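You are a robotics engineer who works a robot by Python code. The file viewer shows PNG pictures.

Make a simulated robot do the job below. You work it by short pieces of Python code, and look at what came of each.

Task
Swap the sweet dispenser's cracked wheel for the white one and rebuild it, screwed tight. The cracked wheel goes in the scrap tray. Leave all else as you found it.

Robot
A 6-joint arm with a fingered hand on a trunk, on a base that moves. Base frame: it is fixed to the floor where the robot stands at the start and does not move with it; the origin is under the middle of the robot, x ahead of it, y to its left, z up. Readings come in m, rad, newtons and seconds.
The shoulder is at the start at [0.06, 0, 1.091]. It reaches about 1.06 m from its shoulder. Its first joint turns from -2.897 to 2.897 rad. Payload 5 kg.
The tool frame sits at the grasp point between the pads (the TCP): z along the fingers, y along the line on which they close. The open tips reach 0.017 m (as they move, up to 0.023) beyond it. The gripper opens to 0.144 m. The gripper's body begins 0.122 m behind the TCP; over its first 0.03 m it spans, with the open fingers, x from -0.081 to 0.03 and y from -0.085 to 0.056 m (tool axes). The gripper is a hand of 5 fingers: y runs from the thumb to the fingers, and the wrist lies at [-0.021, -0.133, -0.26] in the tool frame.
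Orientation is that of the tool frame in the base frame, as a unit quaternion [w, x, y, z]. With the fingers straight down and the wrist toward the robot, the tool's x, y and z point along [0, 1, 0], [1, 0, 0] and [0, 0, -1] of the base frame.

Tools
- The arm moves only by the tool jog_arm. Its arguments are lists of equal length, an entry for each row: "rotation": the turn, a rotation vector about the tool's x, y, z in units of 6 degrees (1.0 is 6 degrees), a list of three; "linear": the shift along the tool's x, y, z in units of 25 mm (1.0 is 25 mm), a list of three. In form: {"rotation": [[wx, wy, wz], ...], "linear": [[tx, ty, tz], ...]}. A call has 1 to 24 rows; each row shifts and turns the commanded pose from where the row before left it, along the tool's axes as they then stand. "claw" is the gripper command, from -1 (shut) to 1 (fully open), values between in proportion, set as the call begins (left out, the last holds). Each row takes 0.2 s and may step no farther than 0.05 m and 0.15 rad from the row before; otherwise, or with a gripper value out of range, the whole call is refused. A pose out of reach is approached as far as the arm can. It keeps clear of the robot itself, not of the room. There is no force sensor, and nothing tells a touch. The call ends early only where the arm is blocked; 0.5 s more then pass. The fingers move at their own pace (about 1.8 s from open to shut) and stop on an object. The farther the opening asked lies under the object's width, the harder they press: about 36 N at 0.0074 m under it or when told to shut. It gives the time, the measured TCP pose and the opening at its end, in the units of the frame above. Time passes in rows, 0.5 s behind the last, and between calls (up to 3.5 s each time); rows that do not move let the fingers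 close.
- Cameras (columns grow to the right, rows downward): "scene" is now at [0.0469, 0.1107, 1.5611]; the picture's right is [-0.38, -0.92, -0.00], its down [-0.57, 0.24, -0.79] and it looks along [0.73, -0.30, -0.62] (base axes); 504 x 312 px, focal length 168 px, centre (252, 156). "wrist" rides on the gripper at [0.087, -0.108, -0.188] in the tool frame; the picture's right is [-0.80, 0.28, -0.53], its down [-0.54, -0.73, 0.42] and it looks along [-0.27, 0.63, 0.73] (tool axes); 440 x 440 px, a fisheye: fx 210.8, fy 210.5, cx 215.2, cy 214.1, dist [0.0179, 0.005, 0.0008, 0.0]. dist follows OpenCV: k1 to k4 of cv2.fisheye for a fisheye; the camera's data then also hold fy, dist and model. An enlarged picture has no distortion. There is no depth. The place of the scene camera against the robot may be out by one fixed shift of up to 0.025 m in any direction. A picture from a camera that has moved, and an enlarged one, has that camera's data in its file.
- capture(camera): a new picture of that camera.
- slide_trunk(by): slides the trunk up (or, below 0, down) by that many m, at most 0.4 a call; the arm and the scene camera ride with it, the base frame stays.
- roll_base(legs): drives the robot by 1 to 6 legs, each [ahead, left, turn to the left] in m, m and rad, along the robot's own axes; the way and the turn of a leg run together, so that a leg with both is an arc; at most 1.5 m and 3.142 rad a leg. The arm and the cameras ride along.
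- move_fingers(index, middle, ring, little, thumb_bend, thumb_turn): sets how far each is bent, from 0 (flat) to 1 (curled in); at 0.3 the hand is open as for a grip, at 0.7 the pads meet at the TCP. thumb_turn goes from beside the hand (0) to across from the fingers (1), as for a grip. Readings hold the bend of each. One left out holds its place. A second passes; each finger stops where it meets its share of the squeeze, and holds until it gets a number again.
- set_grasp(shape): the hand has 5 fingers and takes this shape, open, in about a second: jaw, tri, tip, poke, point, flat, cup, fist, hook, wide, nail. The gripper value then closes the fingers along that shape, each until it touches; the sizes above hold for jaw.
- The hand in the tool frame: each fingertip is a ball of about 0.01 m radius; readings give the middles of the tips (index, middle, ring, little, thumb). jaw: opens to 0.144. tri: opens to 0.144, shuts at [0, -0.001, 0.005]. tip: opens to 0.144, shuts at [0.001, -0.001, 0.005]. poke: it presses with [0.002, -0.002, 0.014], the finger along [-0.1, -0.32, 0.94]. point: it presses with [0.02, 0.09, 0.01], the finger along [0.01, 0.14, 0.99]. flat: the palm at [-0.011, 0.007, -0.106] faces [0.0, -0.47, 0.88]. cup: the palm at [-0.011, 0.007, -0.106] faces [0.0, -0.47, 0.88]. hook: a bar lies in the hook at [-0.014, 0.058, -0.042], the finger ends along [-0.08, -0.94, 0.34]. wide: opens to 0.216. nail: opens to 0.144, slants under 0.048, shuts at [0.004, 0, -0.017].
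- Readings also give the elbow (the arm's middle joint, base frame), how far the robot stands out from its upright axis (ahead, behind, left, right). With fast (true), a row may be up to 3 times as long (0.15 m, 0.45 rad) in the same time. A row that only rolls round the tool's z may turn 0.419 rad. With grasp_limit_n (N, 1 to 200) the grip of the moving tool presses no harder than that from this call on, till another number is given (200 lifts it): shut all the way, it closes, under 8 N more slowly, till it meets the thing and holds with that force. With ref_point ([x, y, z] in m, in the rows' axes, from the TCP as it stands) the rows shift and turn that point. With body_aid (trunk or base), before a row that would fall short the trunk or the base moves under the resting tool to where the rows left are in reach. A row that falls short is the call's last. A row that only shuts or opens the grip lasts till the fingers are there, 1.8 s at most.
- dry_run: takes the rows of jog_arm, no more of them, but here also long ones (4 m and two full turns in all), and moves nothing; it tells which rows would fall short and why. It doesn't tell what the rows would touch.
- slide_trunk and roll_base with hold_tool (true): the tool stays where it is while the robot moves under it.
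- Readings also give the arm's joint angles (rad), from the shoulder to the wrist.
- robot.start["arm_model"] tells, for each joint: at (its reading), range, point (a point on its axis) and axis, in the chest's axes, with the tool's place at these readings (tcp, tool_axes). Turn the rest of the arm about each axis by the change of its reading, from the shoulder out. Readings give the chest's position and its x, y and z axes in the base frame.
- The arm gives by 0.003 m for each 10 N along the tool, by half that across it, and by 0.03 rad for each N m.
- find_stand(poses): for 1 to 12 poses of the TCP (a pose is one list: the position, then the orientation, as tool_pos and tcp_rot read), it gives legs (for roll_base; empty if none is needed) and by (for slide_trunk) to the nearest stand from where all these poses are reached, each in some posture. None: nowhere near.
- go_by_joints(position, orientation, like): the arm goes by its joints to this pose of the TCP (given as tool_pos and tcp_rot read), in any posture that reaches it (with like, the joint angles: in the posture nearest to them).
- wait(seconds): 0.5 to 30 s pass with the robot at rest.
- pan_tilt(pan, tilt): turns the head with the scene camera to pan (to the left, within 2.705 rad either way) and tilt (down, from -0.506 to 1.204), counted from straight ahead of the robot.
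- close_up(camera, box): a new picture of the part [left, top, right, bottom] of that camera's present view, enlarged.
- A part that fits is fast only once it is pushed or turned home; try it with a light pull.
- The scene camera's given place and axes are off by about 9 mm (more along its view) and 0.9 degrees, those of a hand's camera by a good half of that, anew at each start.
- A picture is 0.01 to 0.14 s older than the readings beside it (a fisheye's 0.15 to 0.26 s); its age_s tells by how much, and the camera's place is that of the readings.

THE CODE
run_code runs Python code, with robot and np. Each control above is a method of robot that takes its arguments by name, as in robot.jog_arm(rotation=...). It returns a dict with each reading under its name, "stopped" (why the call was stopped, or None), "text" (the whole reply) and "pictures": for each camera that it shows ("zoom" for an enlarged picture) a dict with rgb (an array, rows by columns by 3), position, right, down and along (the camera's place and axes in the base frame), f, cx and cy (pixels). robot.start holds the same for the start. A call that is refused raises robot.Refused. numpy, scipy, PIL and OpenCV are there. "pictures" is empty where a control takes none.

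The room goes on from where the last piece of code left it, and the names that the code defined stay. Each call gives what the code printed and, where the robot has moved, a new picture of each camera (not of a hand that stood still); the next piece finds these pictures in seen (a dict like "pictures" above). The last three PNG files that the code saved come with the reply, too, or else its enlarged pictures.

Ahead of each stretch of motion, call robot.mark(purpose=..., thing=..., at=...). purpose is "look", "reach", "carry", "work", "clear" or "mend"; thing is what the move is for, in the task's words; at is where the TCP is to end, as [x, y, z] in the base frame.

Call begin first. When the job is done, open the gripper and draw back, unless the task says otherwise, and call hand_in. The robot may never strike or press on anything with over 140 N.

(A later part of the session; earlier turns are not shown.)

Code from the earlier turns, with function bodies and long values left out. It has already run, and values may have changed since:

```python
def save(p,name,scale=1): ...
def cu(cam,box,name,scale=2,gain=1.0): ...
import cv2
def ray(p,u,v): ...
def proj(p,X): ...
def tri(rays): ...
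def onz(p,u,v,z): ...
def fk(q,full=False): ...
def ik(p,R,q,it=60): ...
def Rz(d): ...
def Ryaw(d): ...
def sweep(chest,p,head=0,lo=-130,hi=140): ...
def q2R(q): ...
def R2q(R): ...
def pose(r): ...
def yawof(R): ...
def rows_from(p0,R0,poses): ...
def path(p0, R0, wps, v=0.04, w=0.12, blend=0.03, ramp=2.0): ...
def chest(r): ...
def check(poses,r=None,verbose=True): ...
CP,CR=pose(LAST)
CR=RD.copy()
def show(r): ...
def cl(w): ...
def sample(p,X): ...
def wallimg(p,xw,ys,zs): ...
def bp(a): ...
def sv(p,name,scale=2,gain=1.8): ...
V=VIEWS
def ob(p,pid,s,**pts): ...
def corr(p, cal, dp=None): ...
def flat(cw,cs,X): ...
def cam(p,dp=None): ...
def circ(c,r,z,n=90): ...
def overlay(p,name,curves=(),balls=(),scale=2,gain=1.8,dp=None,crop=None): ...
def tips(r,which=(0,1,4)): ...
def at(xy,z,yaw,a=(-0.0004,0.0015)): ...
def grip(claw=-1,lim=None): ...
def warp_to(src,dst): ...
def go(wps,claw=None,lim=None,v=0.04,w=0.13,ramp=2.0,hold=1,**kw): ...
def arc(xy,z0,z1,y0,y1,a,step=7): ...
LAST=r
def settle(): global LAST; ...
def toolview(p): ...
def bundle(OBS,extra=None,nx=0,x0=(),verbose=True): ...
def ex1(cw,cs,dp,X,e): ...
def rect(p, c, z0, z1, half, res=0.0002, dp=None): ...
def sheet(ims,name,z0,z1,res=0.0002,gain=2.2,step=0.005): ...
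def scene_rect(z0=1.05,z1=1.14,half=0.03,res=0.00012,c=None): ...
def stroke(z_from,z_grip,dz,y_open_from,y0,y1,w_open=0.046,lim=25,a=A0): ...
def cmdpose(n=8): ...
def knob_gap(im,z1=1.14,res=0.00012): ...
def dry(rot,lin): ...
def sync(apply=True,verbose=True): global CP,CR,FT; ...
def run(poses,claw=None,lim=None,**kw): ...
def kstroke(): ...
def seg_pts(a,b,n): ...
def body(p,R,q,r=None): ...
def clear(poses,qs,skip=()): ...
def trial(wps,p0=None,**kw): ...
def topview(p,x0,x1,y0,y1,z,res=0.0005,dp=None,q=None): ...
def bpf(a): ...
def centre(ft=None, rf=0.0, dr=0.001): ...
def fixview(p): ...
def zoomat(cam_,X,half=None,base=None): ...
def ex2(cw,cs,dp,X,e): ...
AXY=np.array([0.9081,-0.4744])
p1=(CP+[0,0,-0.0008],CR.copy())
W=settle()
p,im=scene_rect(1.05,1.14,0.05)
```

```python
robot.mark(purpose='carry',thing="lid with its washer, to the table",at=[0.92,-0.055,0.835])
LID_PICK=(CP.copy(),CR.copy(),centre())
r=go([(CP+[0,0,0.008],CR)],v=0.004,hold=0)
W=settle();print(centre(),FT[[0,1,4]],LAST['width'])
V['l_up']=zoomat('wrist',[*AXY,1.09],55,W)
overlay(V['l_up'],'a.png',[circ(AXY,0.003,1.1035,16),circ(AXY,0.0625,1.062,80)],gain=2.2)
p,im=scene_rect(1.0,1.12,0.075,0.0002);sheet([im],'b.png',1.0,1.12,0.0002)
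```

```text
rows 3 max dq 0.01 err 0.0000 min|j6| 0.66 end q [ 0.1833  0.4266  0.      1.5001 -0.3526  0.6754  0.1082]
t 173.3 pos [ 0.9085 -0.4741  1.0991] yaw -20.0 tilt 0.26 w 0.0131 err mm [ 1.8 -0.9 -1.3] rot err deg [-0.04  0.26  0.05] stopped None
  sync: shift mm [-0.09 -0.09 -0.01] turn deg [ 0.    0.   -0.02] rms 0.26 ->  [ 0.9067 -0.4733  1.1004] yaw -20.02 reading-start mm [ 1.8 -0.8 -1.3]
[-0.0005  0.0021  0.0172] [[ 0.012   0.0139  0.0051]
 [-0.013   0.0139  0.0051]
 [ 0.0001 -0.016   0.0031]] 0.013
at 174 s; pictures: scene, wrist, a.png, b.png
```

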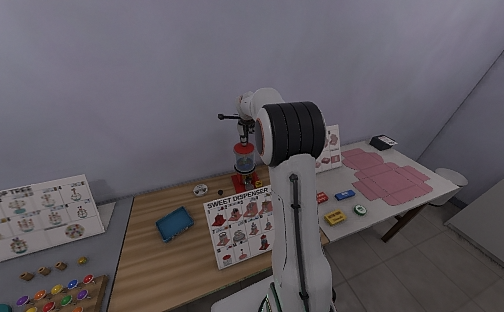

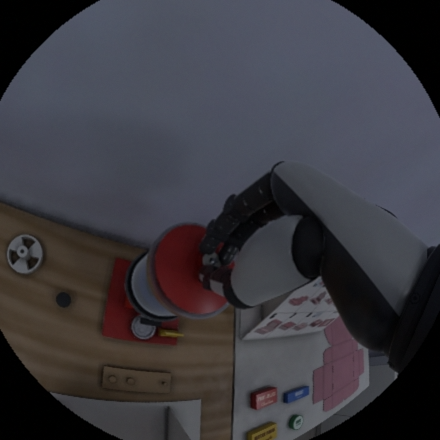

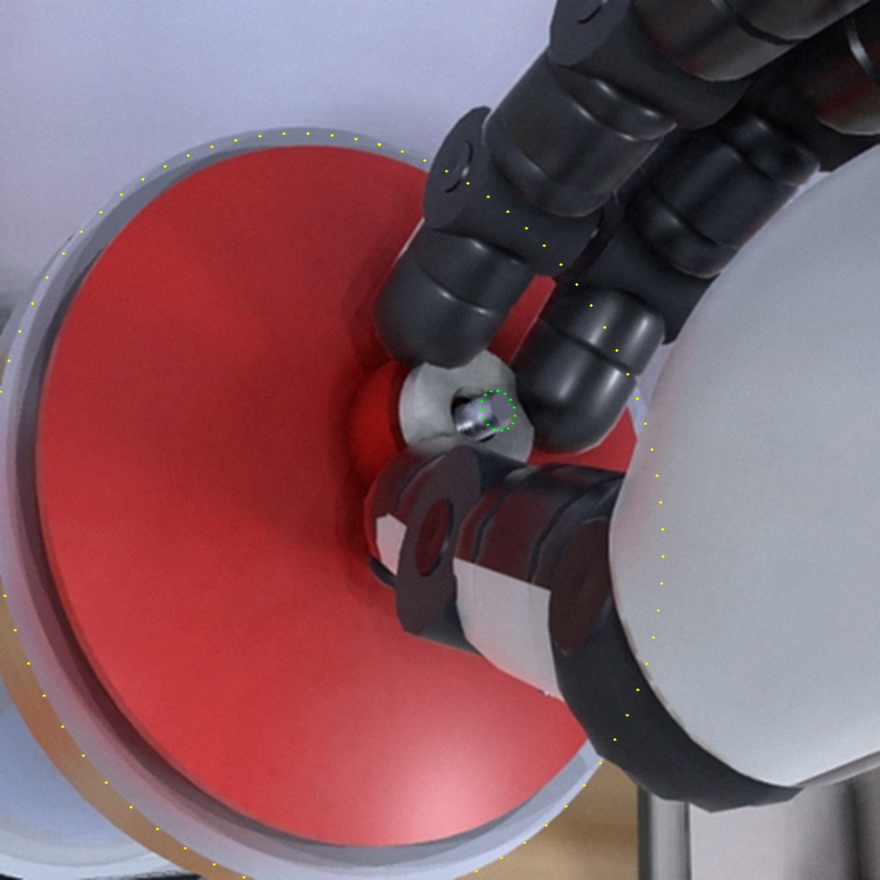

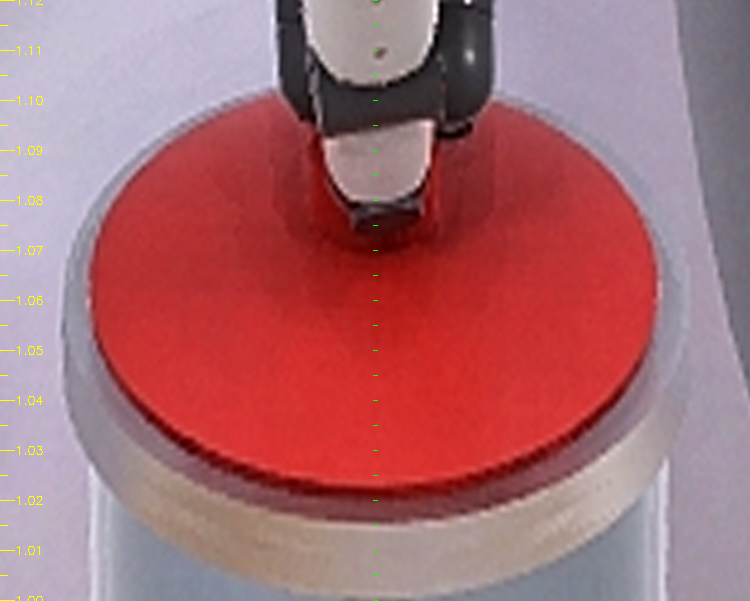

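```python
robot.mark(purpose='mend',thing="washer, back on the lid",at=[*AXY,1.0942])
r=go([(np.r_[CP[:2],1.0942],CR)],v=0.004,hold=0)
r=grip(cl(0.04))
V['l_back']=zoomat('wrist',[*AXY,1.09],36)
overlay(V['l_back'],'c.png',[circ(AXY,0.003,1.1035,16),circ(AXY,0.011,1.0935,40)],gain=2.2)
robot.mark(purpose='reach',thing="clear tube with ring, lid and washer",at=[*AXY,1.035])
YG=30;AG=(0.0,0.0)
r=go(arc(AXY,1.099,1.099,-20,YG,AG),claw=cl(0.14),w=0.11,hold=0)
W=settle();sync();print(FT,LAST['width'])
p,im=scene_rect(1.0,1.22,0.12,0.00025);sheet([im],'b.png',1.0,1.22,0.00025);V['m_scene']=p
V['m_open']=zoomat('wrist',[*AXY,1.09],75,W)
overlay(V['m_open'],'a.png',[circ(AXY,0.003,1.1035,16),circ(AXY,0.011,1.0935,40)],[(CP+CR@FT[i],0.0087) for i in(0,1,4)],gain=2.2)
```

```text
rows 3 max dq 0.02 err 0.0000 min|j6| 0.66 end q [ 0.1833  0.4309  0.      1.5096 -0.3523  0.6594  0.1176]
t 174.8 pos [ 0.9068 -0.4745  1.099 ] yaw -20.0 tilt 0.11 w 0.013 err mm [ 0.1 -1.2  4.8] rot err deg [-0.1  -0.06 -0.02] stopped None
  sync: shift mm [ 0.04  0.03 -0.07] turn deg [-0.04  0.03  0.01] rms 0.25 ->  [ 0.9067 -0.4733  1.0941] yaw -20.02 reading-start mm [ 0.1 -1.2  4.9]
t 176.3 pos [ 0.908  -0.4725  1.0938] yaw -20.0 tilt 0.11 w 0.0397 err mm [ 1.3  0.8 -0.3] rot err deg [ 0.12  0.05 -0.03] stopped None
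  sync: shift mm [ 0.02 -0.06  0.05] turn deg [ 0. -0. -0.] rms 0.25 ->  [ 0.9067 -0.4734  1.0942] yaw -20.02 reading-start mm [ 1.3  0.9 -0.4]
rows 9 max dq 0.24 err 0.0000 min|j6| 0.66 end q [ 0.3453  0.5957  0.      1.2417  0.3049  1.1074 -1.4422]
t 178.6 pos [ 0.9082 -0.475   1.1003] yaw 30.0 tilt 0.16 w 0.1369 err mm [ 0.1 -0.6  1.3] rot err deg [ 0.04 -0.16 -0.  ] stopped None
  sync: shift mm [-0.02  0.13  0.09] turn deg [0.02 0.02 0.02] rms 0.22 ->  [ 0.9081 -0.4743  1.0991] yaw 30.02 reading-start mm [ 0.1 -0.7  1.2]
  sync: shift mm [ 0.  0. -0.] turn deg [0. 0. 0.] rms 0.22 ->  [ 0.9081 -0.4743  1.0991] yaw 30.02 reading-start mm [-0.3 -1.5  0.3]
[[ 0.0122  0.0789  0.0059]
 [-0.012   0.0788  0.0059]
 [-0.0352 -0.01   -0.0791]
 [-0.0511 -0.011  -0.0871]
 [ 0.     -0.0818  0.0029]] 0.1369
at 179 s; pictures: scene, wrist, c.png, b.png, a.png
```

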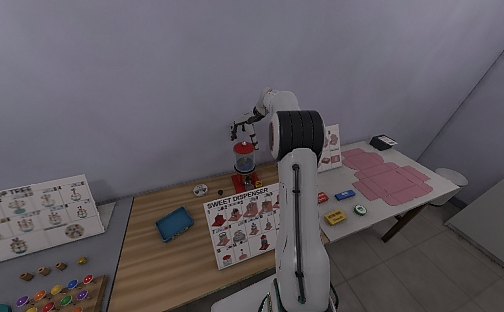

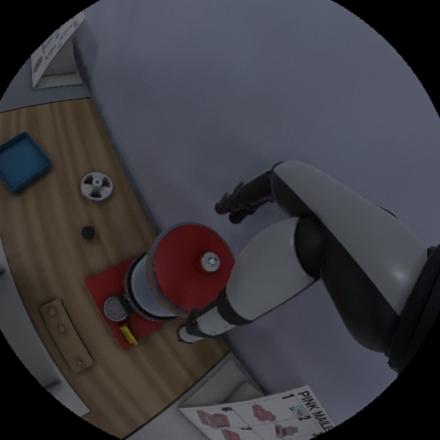

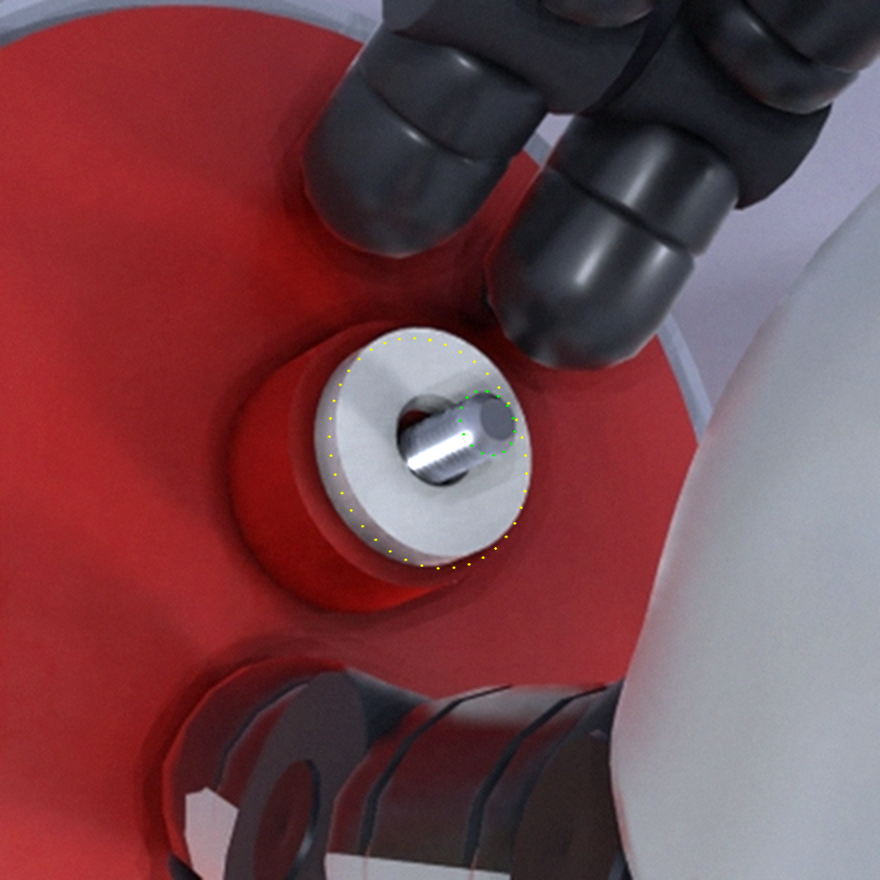

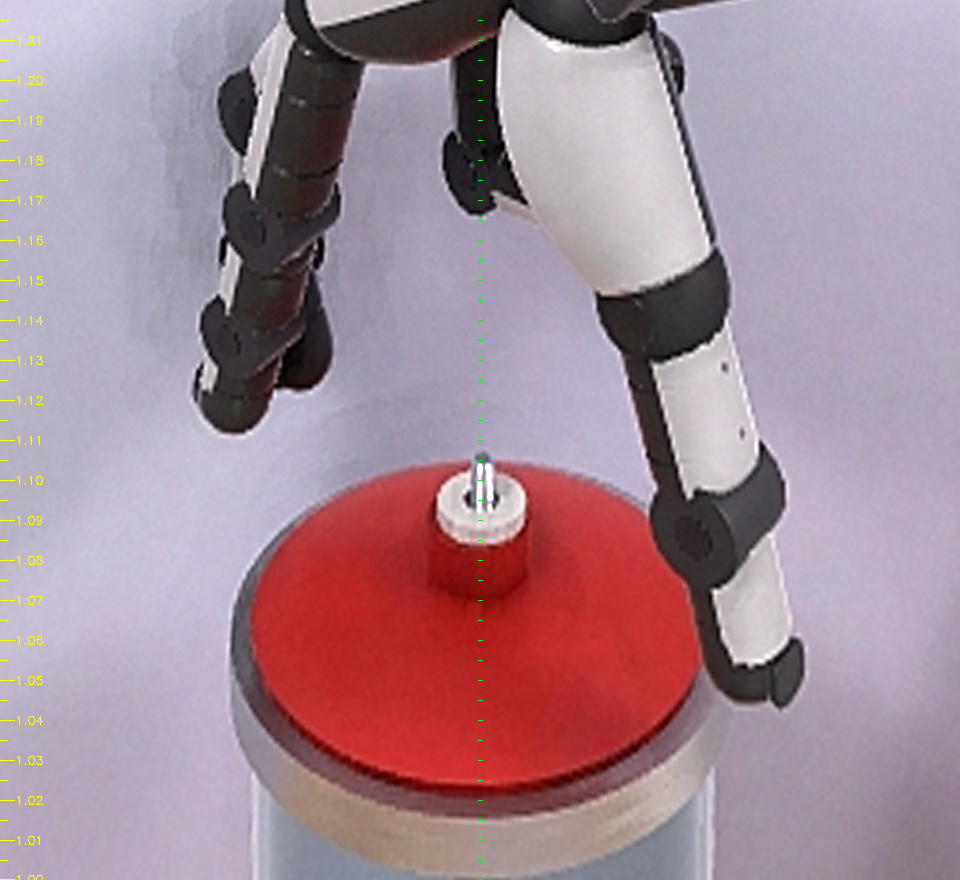

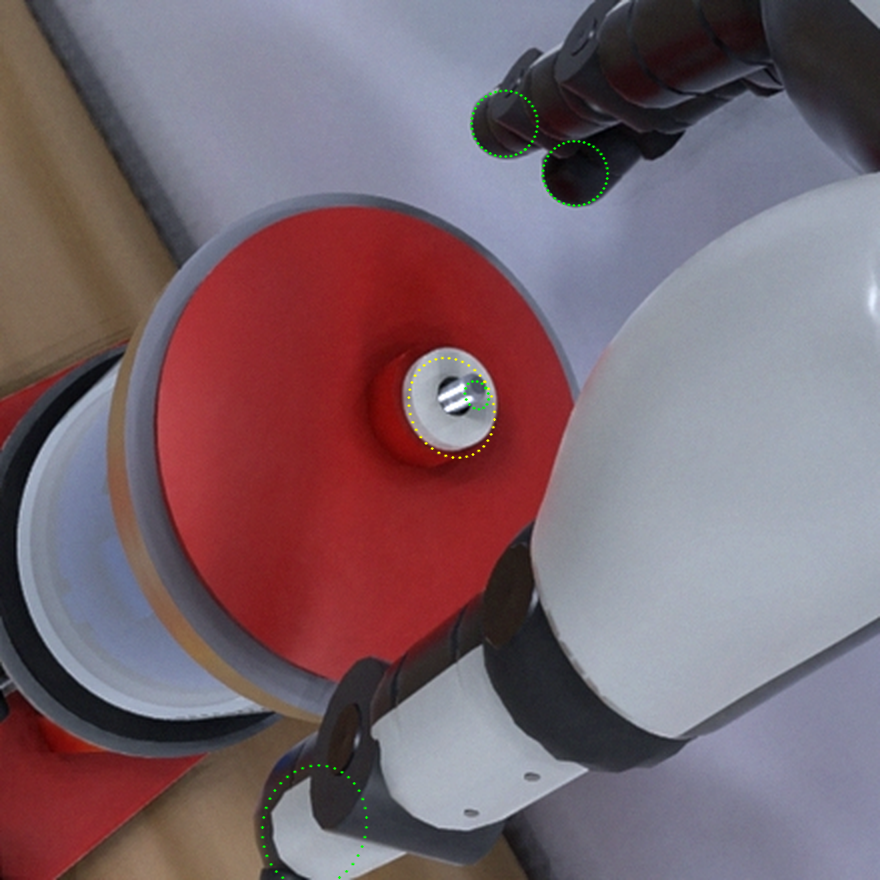

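```python
robot.mark(purpose='reach',thing="top ring with lid and washer",at=[*AXY,1.0645])
r=go([(*at(AXY,1.0645,YG,(0,0)),0.015)],hold=0)
r=grip(-1,12)
W=settle();sync();print(centre(),FT[[0,1,4]],LAST['width'])
p,im=scene_rect(1.0,1.14,0.1,0.0002);sheet([im],'b.png',1.0,1.14,0.0002);V['n_scene']=p
V['n_shut']=zoomat('wrist',[*AXY,1.07],80,W)
overlay(V['n_shut'],'a.png',[circ(AXY,0.003,1.1035,16),circ(AXY,0.011,1.0935,40),circ(AXY,0.0625,1.063,90),circ(AXY,0.0625,1.0485,90)],[(CP+CR@FT[i],0.0087) for i in(0,1,4)],gain=2.2)
```

```text
rows 4 max dq 0.03 err 0.0000 min|j6| 1.04 end q [ 0.3448  0.6179  0.      1.2918  0.3591  1.0359 -1.4726]
t 180.3 pos [ 0.9083 -0.4737  1.0653] yaw 29.8 tilt 0.16 w 0.1369 err mm [0.2 0.7 0.8] rot err deg [ 0.16  0.04 -0.16] stopped None
  sync: shift mm [-0.09  0.15 -0.16] turn deg [ 0.02  0.02 -0.  ] rms 0.23 ->  [ 0.908  -0.4742  1.0643] yaw 30.00 reading-start mm [0.3 0.5 1. ]
t 181.4 pos [ 0.9081 -0.4739  1.0655] yaw 29.8 tilt 0.16 w 0.1231 err mm [0.1 0.3 1.2] rot err deg [ 0.14  0.03 -0.15] stopped None
  sync: shift mm [ 0.01 -0.02  0.01] turn deg [ 0.   -0.   -0.01] rms 0.25 ->  [ 0.908  -0.4743  1.0643] yaw 29.98 reading-start mm [0.1 0.4 1.2]
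  sync: shift mm [-0.08 -0.09 -0.01] turn deg [-0.  0.  0.] rms 0.24 ->  [ 0.9079 -0.4744  1.0643] yaw 29.99 reading-start mm [-1.2 -0.5  4.1]
[0.0028 0.0028 0.0668] [[ 0.0119  0.069   0.0071]
 [-0.0119  0.068   0.0052]
 [ 0.001  -0.065   0.0051]] 0.1165
at 182 s; pictures: scene, wrist, b.png, a.png
```

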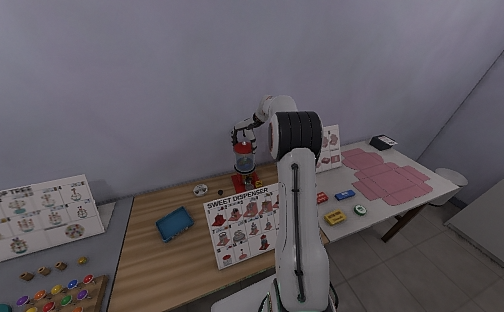

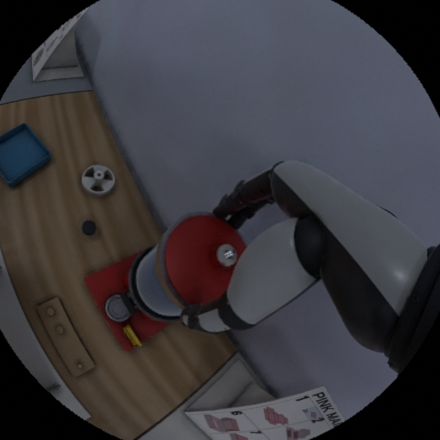

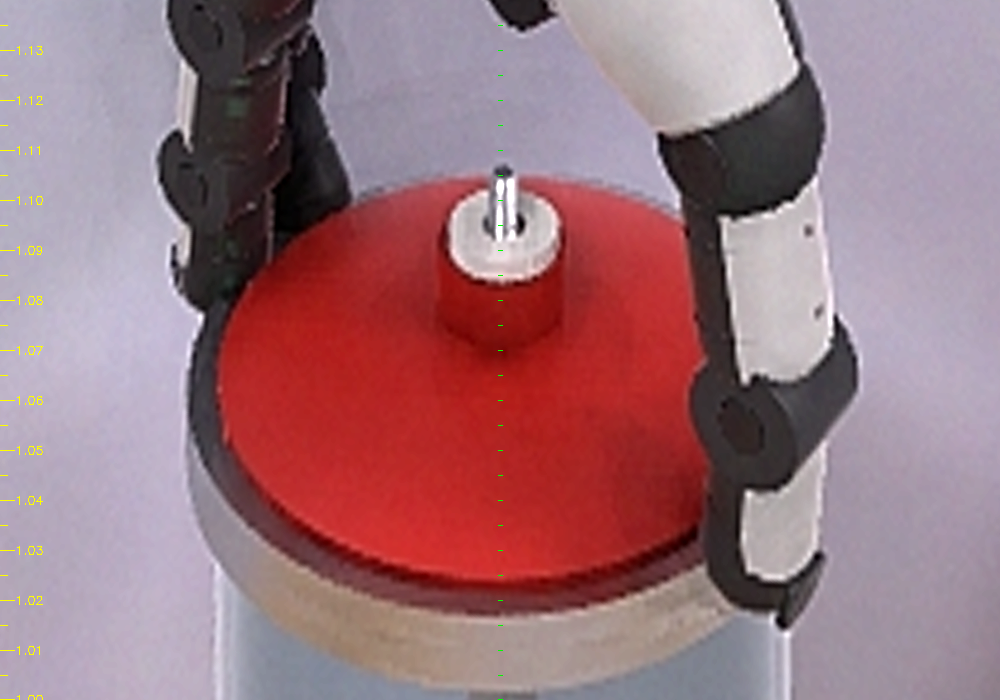

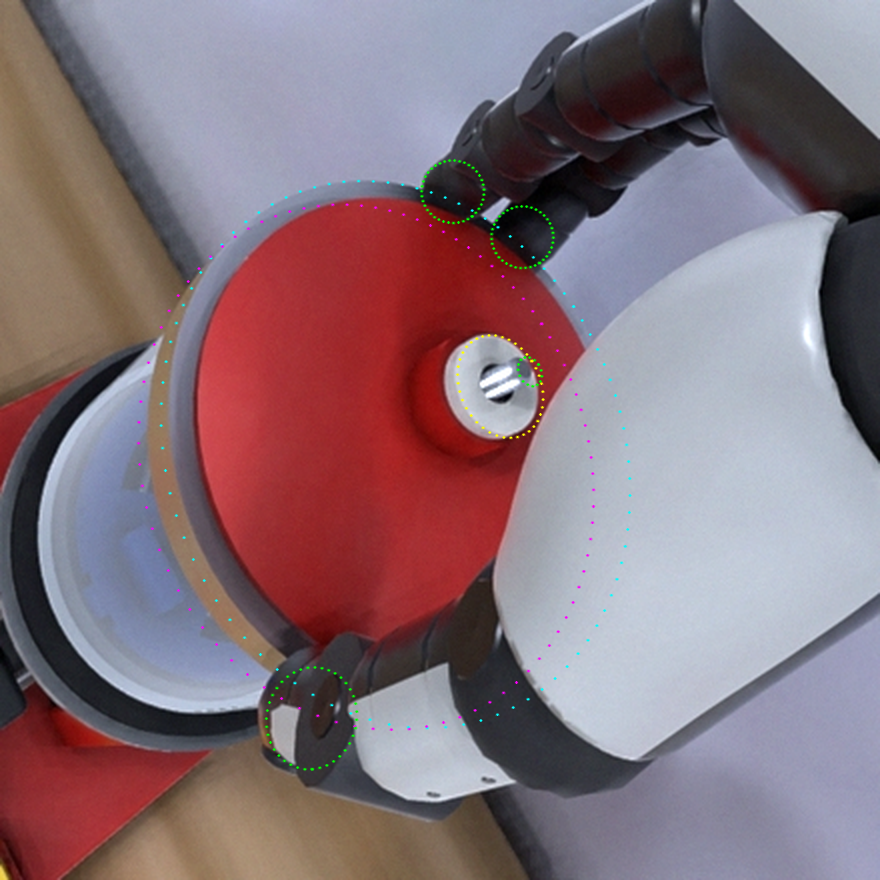

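```python
W=settle();sync();print(centre(),FT[[0,1,4]],LAST['width'],LAST['fingertips'])
pf=zoomat('wrist',CP+CR@[0,0.066,0.0],24,W);overlay(pf,'a.png',[circ(AXY,0.0625,1.063,300)],gain=3.5)
pt=zoomat('wrist',CP+CR@[0,-0.066,0.0],28,W);overlay(pt,'b.png',[circ(AXY,0.0625,1.063,300),circ(AXY,0.0625,1.0485,300)],gain=2.5)
p,im=scene_rect(1.0,1.12,0.08,0.00012);sheet([im],'c.png',1.0,1.12,0.00012,gain=3)
```

```text
sync: shift mm [-0.    0.05 -0.  ] turn deg [0. 0. 0.] rms 0.24 ->  [ 0.9079 -0.4743  1.0643] yaw 29.99 reading-start mm [-1.7  0.4  5.9]
[0.0028 0.0028 0.0668] [[ 0.0119  0.069   0.0072]
 [-0.0119  0.068   0.0052]
 [ 0.001  -0.065   0.0051]] 0.1152 [[0.0122, 0.0685, 0.008], [-0.0122, 0.0684, 0.005], [-0.0349, -0.0059, -0.093], [-0.0513, -0.008, -0.0999], [0.0012, -0.0651, 0.0047]]
at 183 s; pictures: scene, wrist, a.png, b.png, c.png
```

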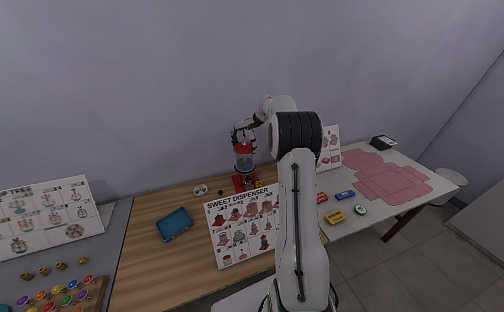

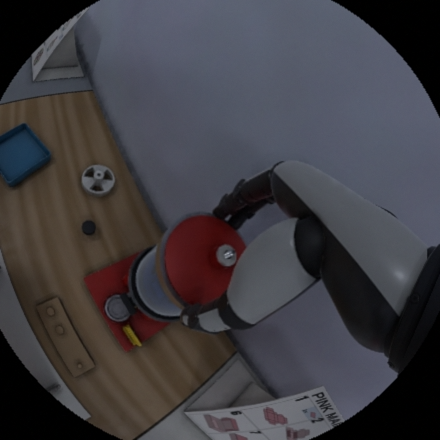

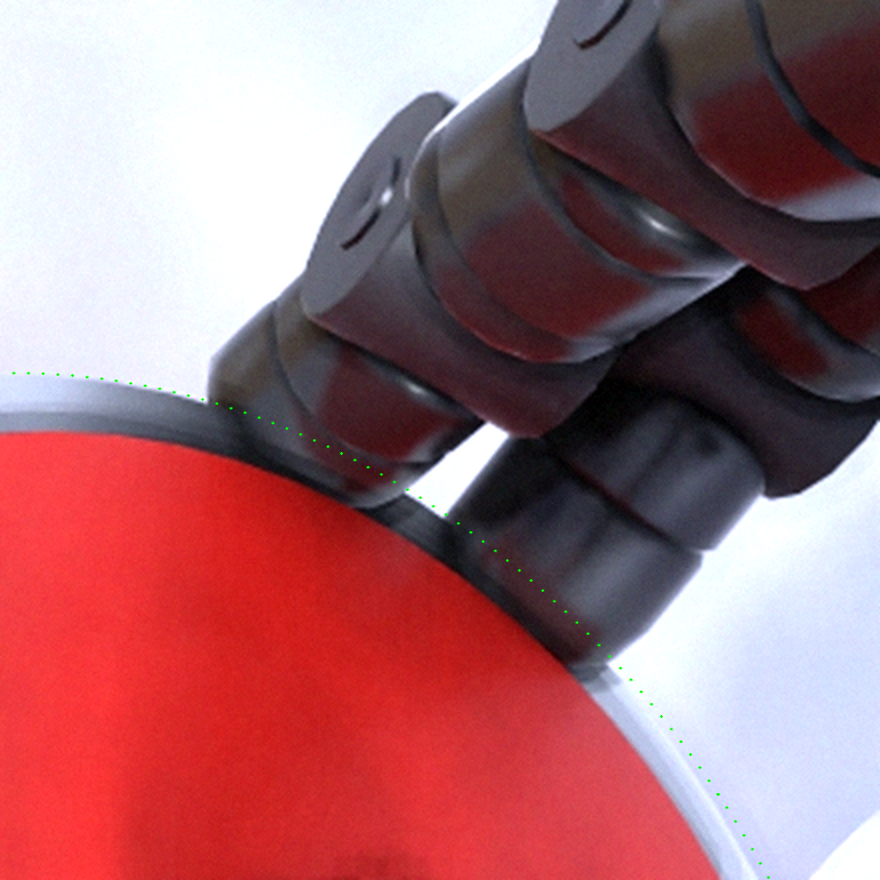

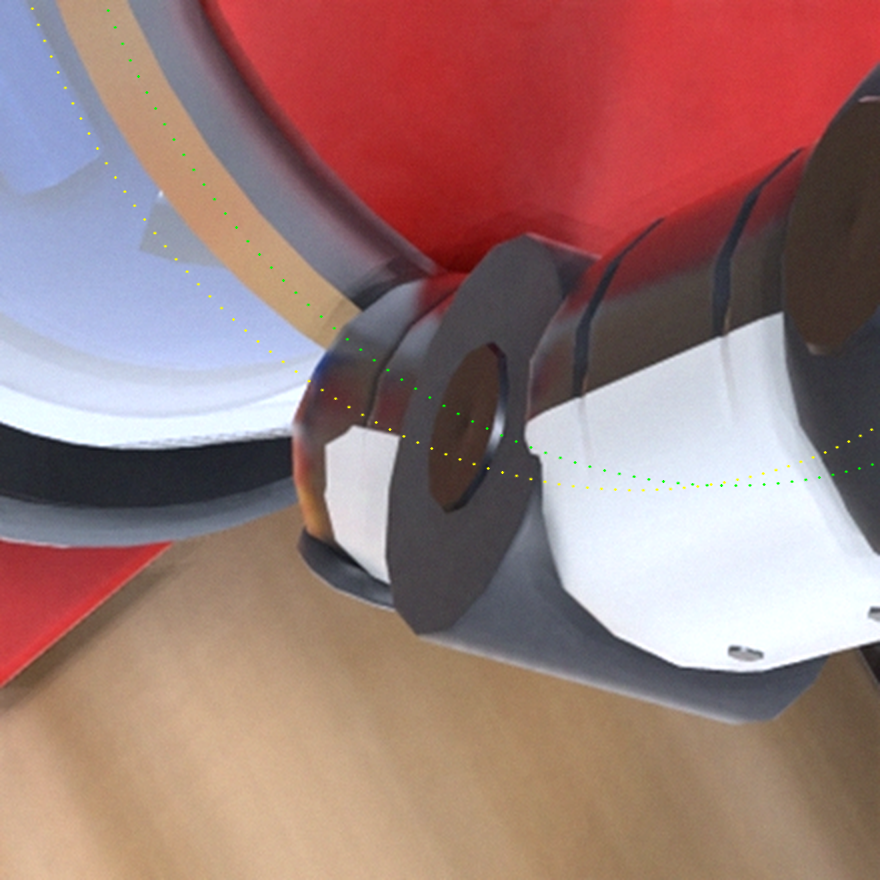

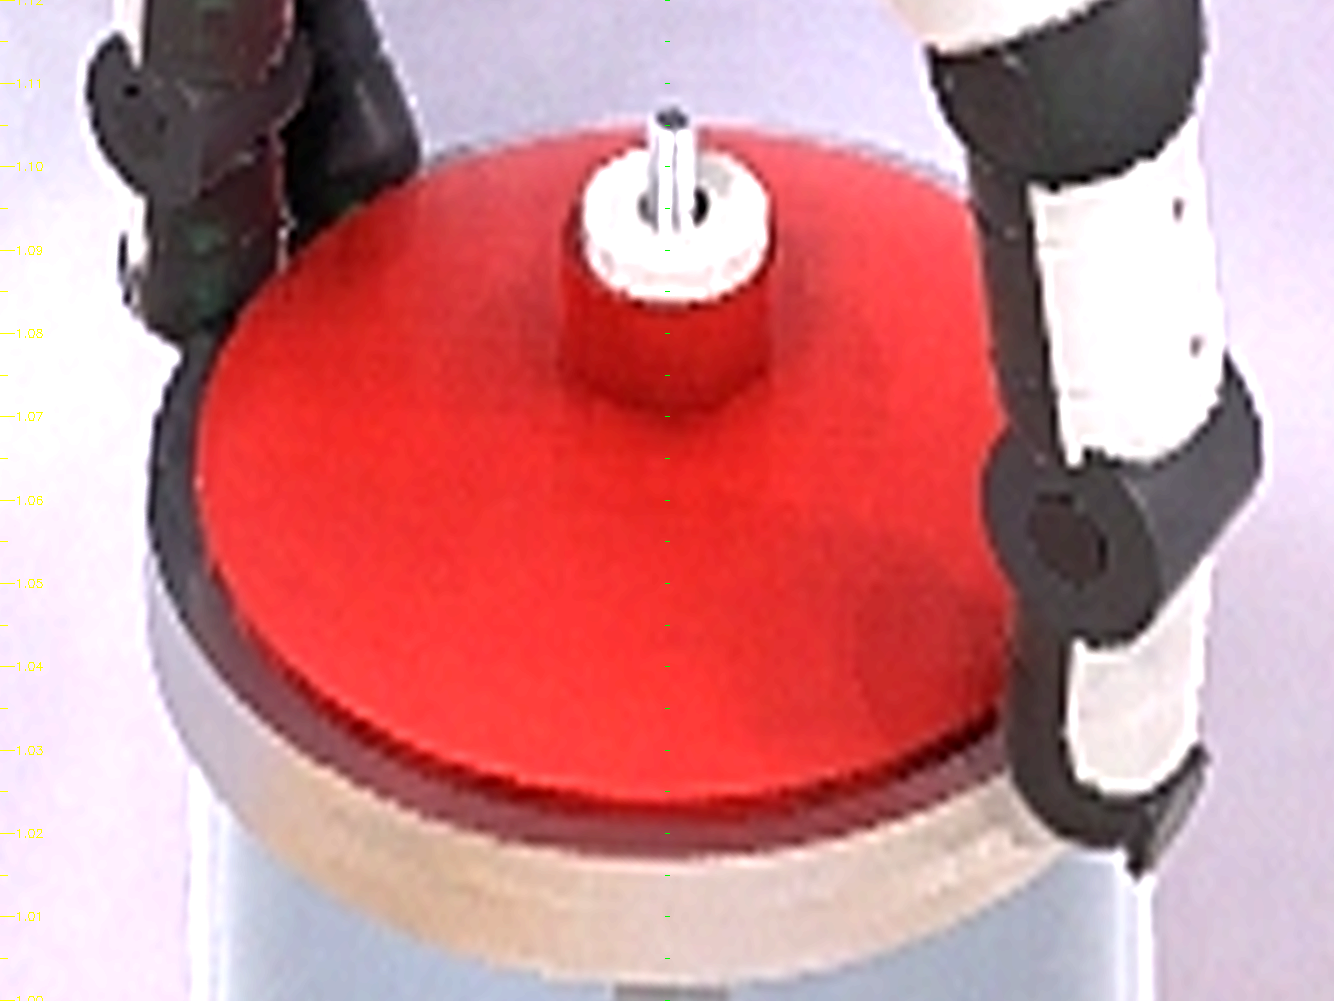

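```python
robot.mark(purpose='carry',thing="top ring with lid and washer, to the table",at=[0.92,-0.055,0.82])
RING_PICK=(CP.copy(),CR.copy())
r=go([(CP+[0,0,0.013],CR)],v=0.004,hold=0)
W=settle();sync();print(centre(),FT[[0,1,4]],LAST['width'])
p,im=scene_rect(1.0,1.14,0.1,0.0002);sheet([im],'b.png',1.0,1.14,0.0002);V['o_scene']=p
V['o_up']=zoomat('wrist',[*AXY,1.08],80,W)
overlay(V['o_up'],'a.png',[circ(AXY,0.003,1.1035,16),circ(AXY,0.0625,1.063+0.013,90),circ(AXY,0.0625,1.0485+0.013,90)],[(CP+CR@FT[i],0.0087) for i in(0,1,4)],gain=2.2)
```

```text
rows 5 max dq 0.01 err 0.0000 min|j6| 1.04 end q [ 0.346   0.6145  0.      1.269   0.3384  1.0631 -1.4615]
t 185.0 pos [ 0.907  -0.4739  1.0789] yaw 29.8 tilt 0.11 w 0.1026 err mm [-0.9  0.4  1.6] rot err deg [ 0.08 -0.08 -0.15] stopped None
  sync: shift mm [0.11 0.   0.  ] turn deg [-0. -0.  0.] rms 0.23 ->  [ 0.908  -0.4743  1.0773] yaw 29.99 reading-start mm [-1.   0.4  1.6]
  sync: shift mm [-0.05 -0.03 -0.01] turn deg [ 0.  0. -0.] rms 0.22 ->  [ 0.908  -0.4743  1.0773] yaw 29.99 reading-start mm [-0.9  0.4  1.5]
[-0.0006  0.0036  0.0596] [[ 0.0118  0.062   0.0062]
 [-0.0129  0.062   0.0062]
 [-0.0003 -0.057   0.0051]] 0.1011
at 185 s; pictures: scene, wrist, b.png, a.png
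```

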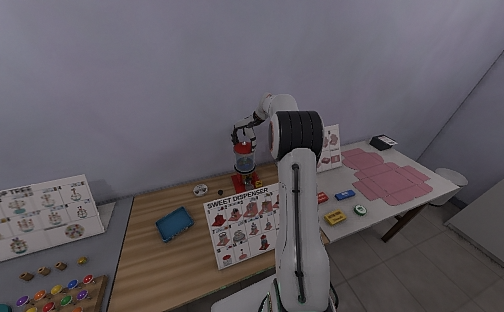

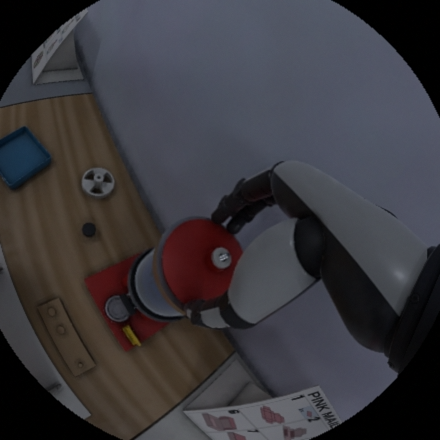

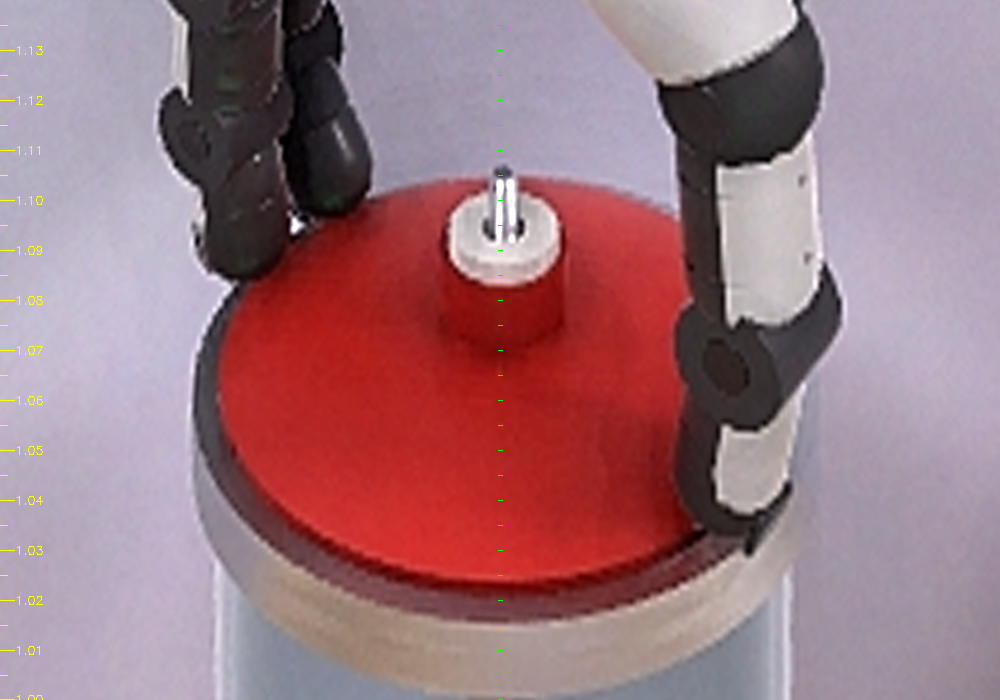

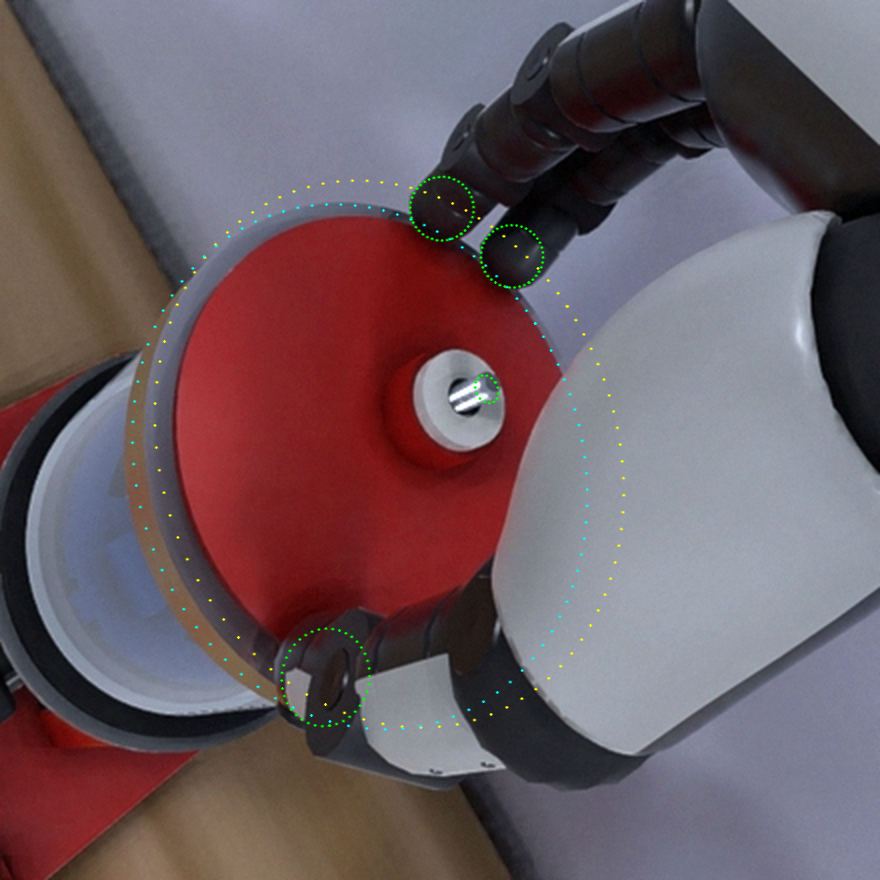

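```python
ims=[rect(V[k],AXY,1.0,1.26,0.1,0.0004) for k in('m_scene','n_scene','o_scene')]
sheet(ims,'a.png',1.0,1.26,0.0004)
for k in('m_scene','n_scene','o_scene'):print(k,V[k]['CP'],V[k]['meas'][0],V[k]['position'])
g=[cv2.cvtColor(i,cv2.COLOR_RGB2GRAY).astype(np.float32) for i in ims]
def match(a,b,box,s=110):
    x0,y0,x1,y1=box;T=a[y0:y1,x0:x1];R=cv2.matchTemplate(b,T,cv2.TM_CCOEFF_NORMED);_,m,_,l=cv2.minMaxLoc(R);return (l[0]-x0)*0.4,-(l[1]-y0)*0.4,round(m,2)
print('palm m->n',match(g[0],g[1],(150,40,330,130)),'m->o',match(g[0],g[2],(150,40,330,130)))
print('washer m->n',match(g[0],g[1],(215,380,285,470)),'m->o',match(g[0],g[2],(215,380,285,470)))
```

```text
m_scene [ 0.9081 -0.4743  1.0991] [ 0.9078 -0.4758  1.0994] [ 0.1915 -0.231   1.6305]
n_scene [ 0.9079 -0.4744  1.0643] [ 0.9067 -0.4749  1.0684] [ 0.1904 -0.2308  1.6306]
o_scene [ 0.908  -0.4743  1.0773] [ 0.9071 -0.4739  1.0788] [ 0.1912 -0.231   1.6305]
palm m->n (-1.2000000000000002, -32.0, 0.94) m->o (-1.2000000000000002, -22.400000000000002, 0.95)
washer m->n (0.0, 0.0, 0.96) m->o (0.0, -0.4, 0.95)
at 185 s; pictures: a.png
```

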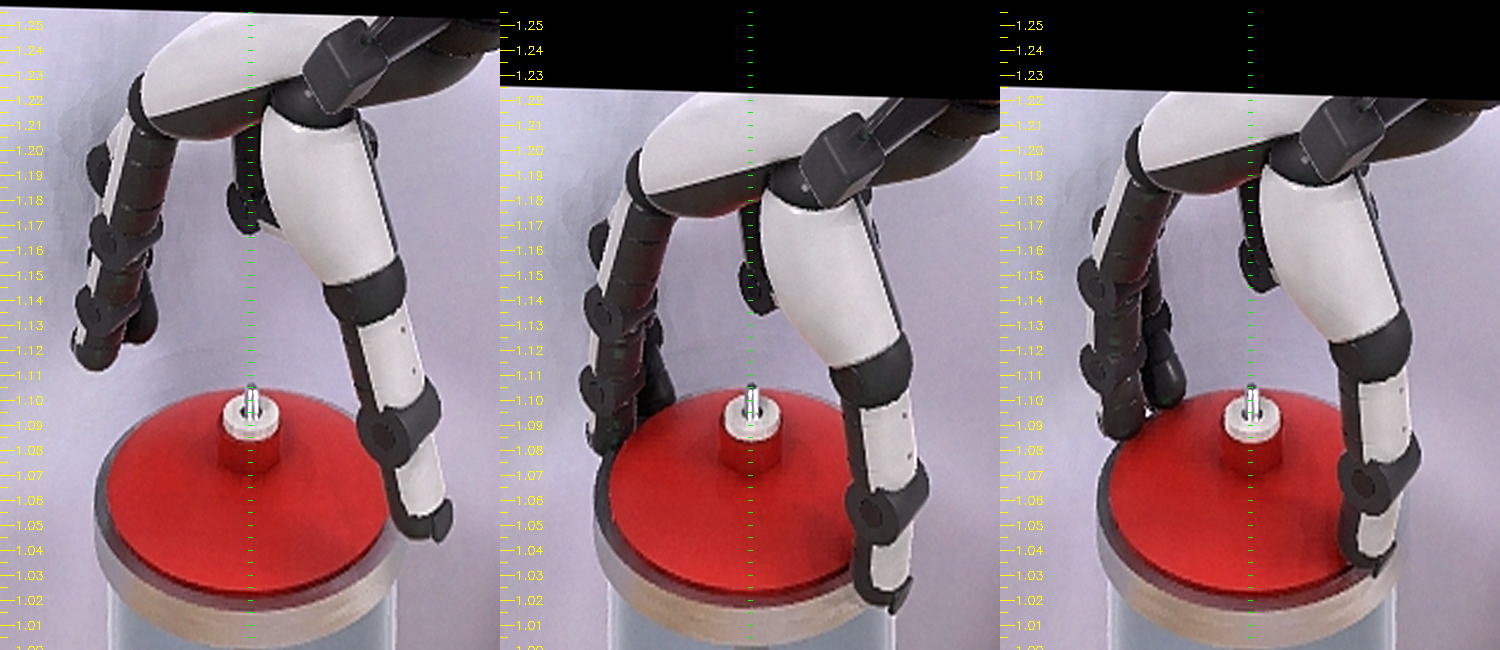

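```python
robot.mark(purpose='mend',thing="top ring with lid and washer, deeper grip",at=[*AXY,1.057])
p1=(CP+[0,0,0.002],CR.copy())
r=run([p1,p1],claw=cl(0.141))
print(FT[[0,1,4]])
r=go([(*at(AXY,1.057,YG,(0,0)),0.012)],hold=0)
W=settle();p,im0=scene_rect(1.0,1.2,0.1,0.0003);V['p0_scene']=p
r=grip(-1,15);print(FT[[0,1,4]],r['bend'])
W=settle();sync();print(centre(),FT[[0,1,4]],LAST['width'],LAST['bend'])
W=settle();sync();print(centre(),FT[[0,1,4]],LAST['width'],LAST['bend'])
p,im=scene_rect(1.0,1.2,0.1,0.0003);sheet([im0,im],'b.png',1.0,1.2,0.0003);V['p_scene']=p
V['p_shut']=zoomat('wrist',[*AXY,1.06],80,W)
overlay(V['p_shut'],'a.png',[circ(AXY,0.003,1.1035,16),circ(AXY,0.0625,1.063,90),circ(AXY,0.0625,1.0485,90)],[(CP+CR@FT[i],0.0087) for i in(0,1,4)],gain=2.2)
```

```text
t 186.3 pos [ 0.9075 -0.4737  1.0796] yaw 29.8 tilt 0.16 w 0.1406 err mm [-0.5  0.6  0.3] rot err deg [ 0.14  0.02 -0.15] stopped None
  sync: shift mm [-0.01  0.03  0.  ] turn deg [ 0.   -0.    0.01] rms 0.24 ->  [ 0.908  -0.4743  1.0793] yaw 30.00 reading-start mm [-0.5  0.6  0.3]
[[ 0.0121  0.0789  0.0052]
 [-0.0118  0.0799  0.0062]
 [ 0.0001 -0.0817  0.0031]]
rows 3 max dq 0.02 err 0.0000 min|j6| 1.02 end q [ 0.3455  0.6283  0.      1.2958  0.3705  1.0226 -1.4804]
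t 187.4 pos [ 0.9083 -0.4731  1.0571] yaw 29.8 tilt 0.16 w 0.1378 err mm [0.2 1.3 0.1] rot err deg [ 0.16  0.04 -0.16] stopped None
  sync: shift mm [-0.04 -0.09  0.09] turn deg [-0.03 -0.01 -0.01] rms 0.23 ->  [ 0.9081 -0.4745  1.0571] yaw 29.99 reading-start mm [0.2 1.4 0. ]
t 189.0 pos [ 0.9087 -0.4728  1.0573] yaw 29.8 tilt 0.16 w 0.127 err mm [0.6 1.7 0.2] rot err deg [ 0.19  0.06 -0.15] stopped None
  sync: shift mm [ 0.    0.14 -0.  ] turn deg [ 0.   -0.   -0.01] rms 0.24 ->  [ 0.9081 -0.4743  1.0571] yaw 29.99 reading-start mm [0.6 1.5 0.2]
[[ 0.0118  0.0689  0.0059]
 [-0.012   0.0689  0.0059]
 [ 0.0001 -0.0759  0.0049]] [0.36, 0.37, 0.95, 0.96, 0.32, 0.97]
  sync: shift mm [-0.03 -0.19  0.  ] turn deg [ 0.   -0.   -0.01] rms 0.25 ->  [ 0.908  -0.4745  1.0571] yaw 29.98 reading-start mm [0.7 1.7 0.2]
[-0.0003 -0.0015  0.0706] [[ 0.0121  0.068   0.0059]
 [-0.0121  0.0681  0.0059]
 [-0.0003 -0.0731  0.0049]] 0.1247 [0.38, 0.38, 0.99, 1.0, 0.33, 0.98]
  sync: shift mm [-0.06  0.   -0.01] turn deg [-0.  0. -0.] rms 0.24 ->  [ 0.908  -0.4745  1.0571] yaw 29.98 reading-start mm [0.7 1.6 0.2]
[-0.0003 -0.0015  0.0706] [[ 0.012   0.068   0.0059]
 [-0.0121  0.0681  0.0059]
 [-0.0003 -0.0731  0.0049]] 0.1246 [0.38, 0.38, 1.0, 1.0, 0.33, 0.98]
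at 190 s; pictures: scene, wrist, b.png, a.png
```

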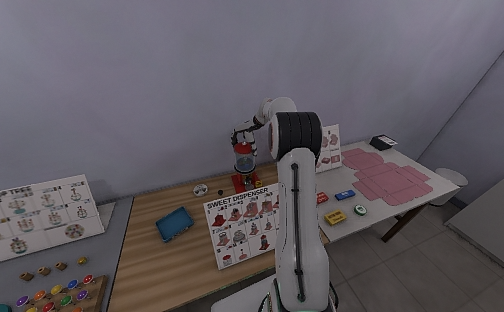

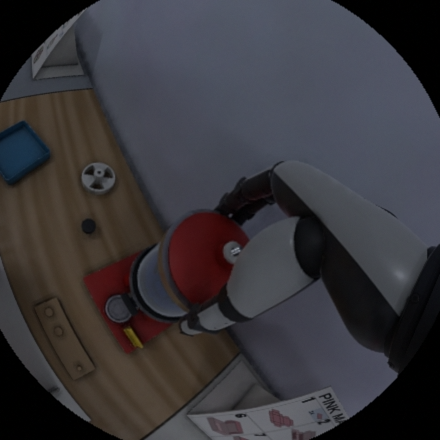

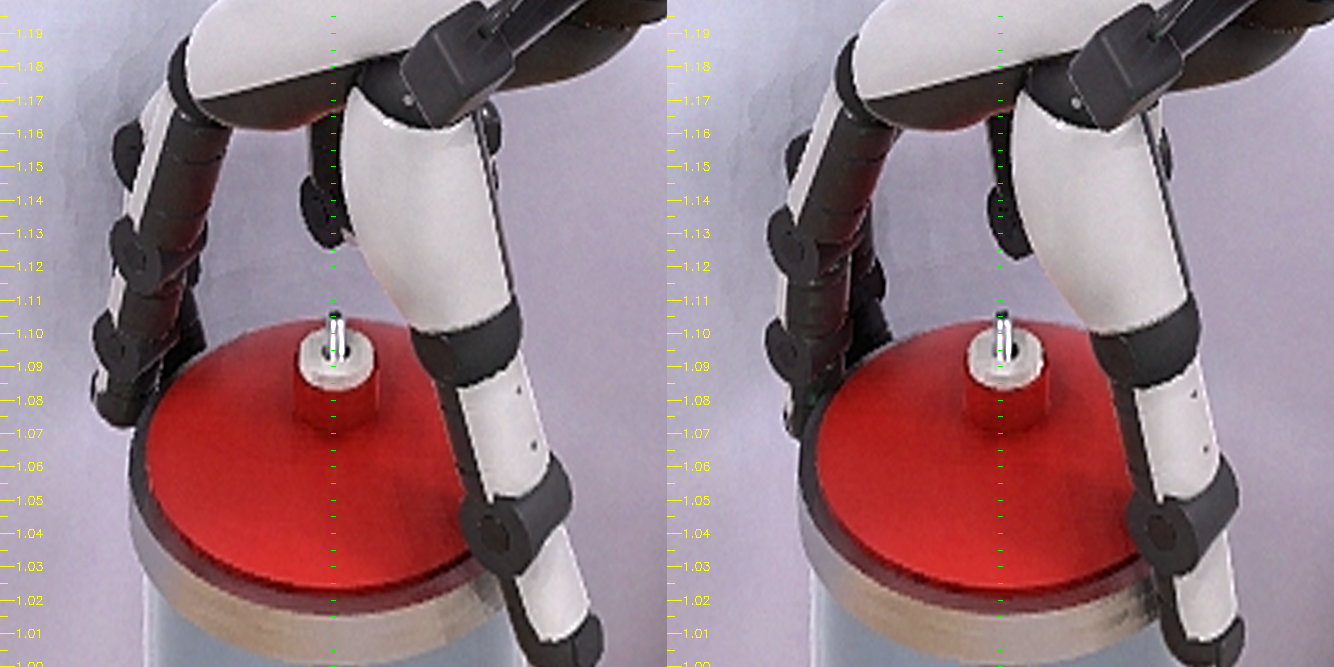

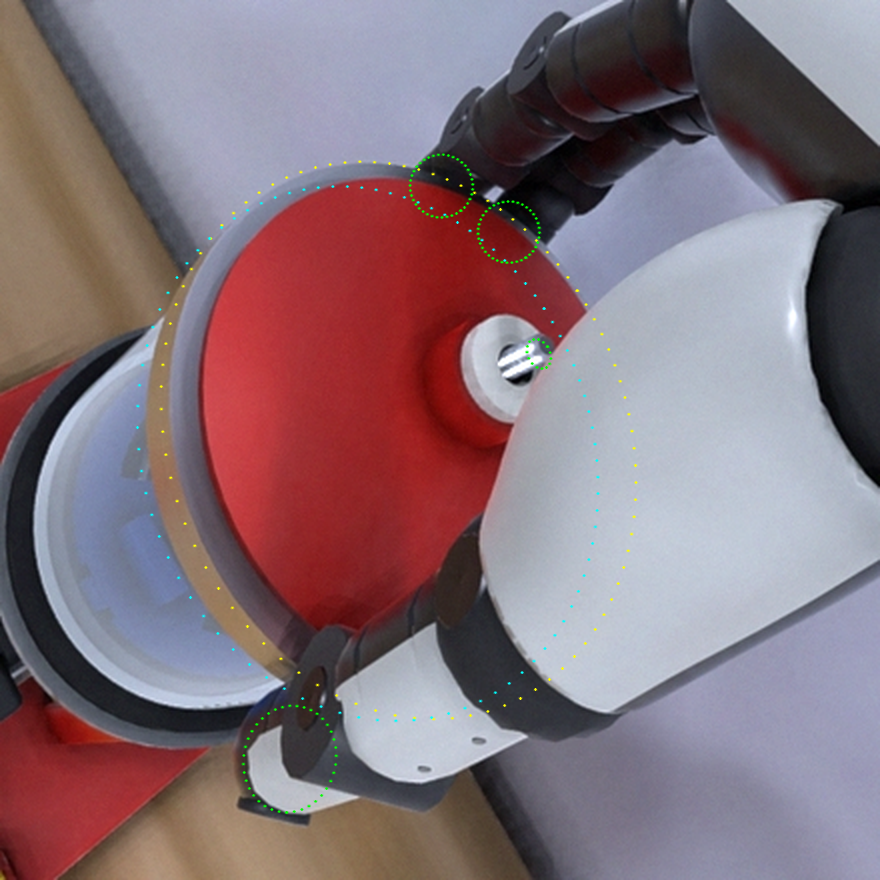

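```python
robot.mark(purpose='carry',thing="top ring with lid and washer, to the table",at=[0.92,-0.055,0.82])
RING_PICK=(CP.copy(),CR.copy(),centre())
r=go([(CP+[0,0,0.010],CR)],v=0.004,hold=0)
W=settle();sync();print(centre(),FT[[0,1,4]],LAST['width'])
p,im=scene_rect(0.89,1.14,0.1,0.0003);sheet([rect(V['p_scene'],AXY,0.89,1.14,0.1,0.0003),im],'b.png',0.89,1.14,0.0003);V['q_scene']=p
V['q_up']=zoomat('wrist',[*AXY,1.07],80,W)
overlay(V['q_up'],'a.png',[circ(AXY,0.003,1.1035,16),circ(AXY,0.0625,1.063+0.01,90),circ(AXY,0.0625,1.0485+0.01,90)],[(CP+CR@FT[i],0.0087) for i in(0,1,4)],gain=2.2)
```

```text
rows 4 max dq 0.01 err 0.0000 min|j6| 1.02 end q [ 0.3458  0.6194  0.      1.2846  0.3547  1.0414 -1.4707]
t 191.4 pos [ 0.9078 -0.4753  1.0674] yaw 30.0 tilt 0.11 w 0.1257 err mm [-0.2 -0.8  0.3] rot err deg [ 0.13 -0.05  0.02] stopped None
  sync: shift mm [ 0.06  0.03 -0.  ] turn deg [ 0.   -0.    0.01] rms 0.25 ->  [ 0.908  -0.4745  1.0671] yaw 29.98 reading-start mm [-0.2 -0.8  0.3]
  sync: shift mm [ 0.   -0.02  0.02] turn deg [-0.   -0.01  0.01] rms 0.24 ->  [ 0.908  -0.4745  1.0671] yaw 29.99 reading-start mm [-0.1 -0.8  0. ]
[ 0.0032 -0.0026  0.0714] [[ 0.0122  0.0682  0.0059]
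 [-0.0118  0.0672  0.0059]
 [-0.0001 -0.0749  0.0048]] 0.1258
at 192 s; pictures: scene, wrist, b.png, a.png
```

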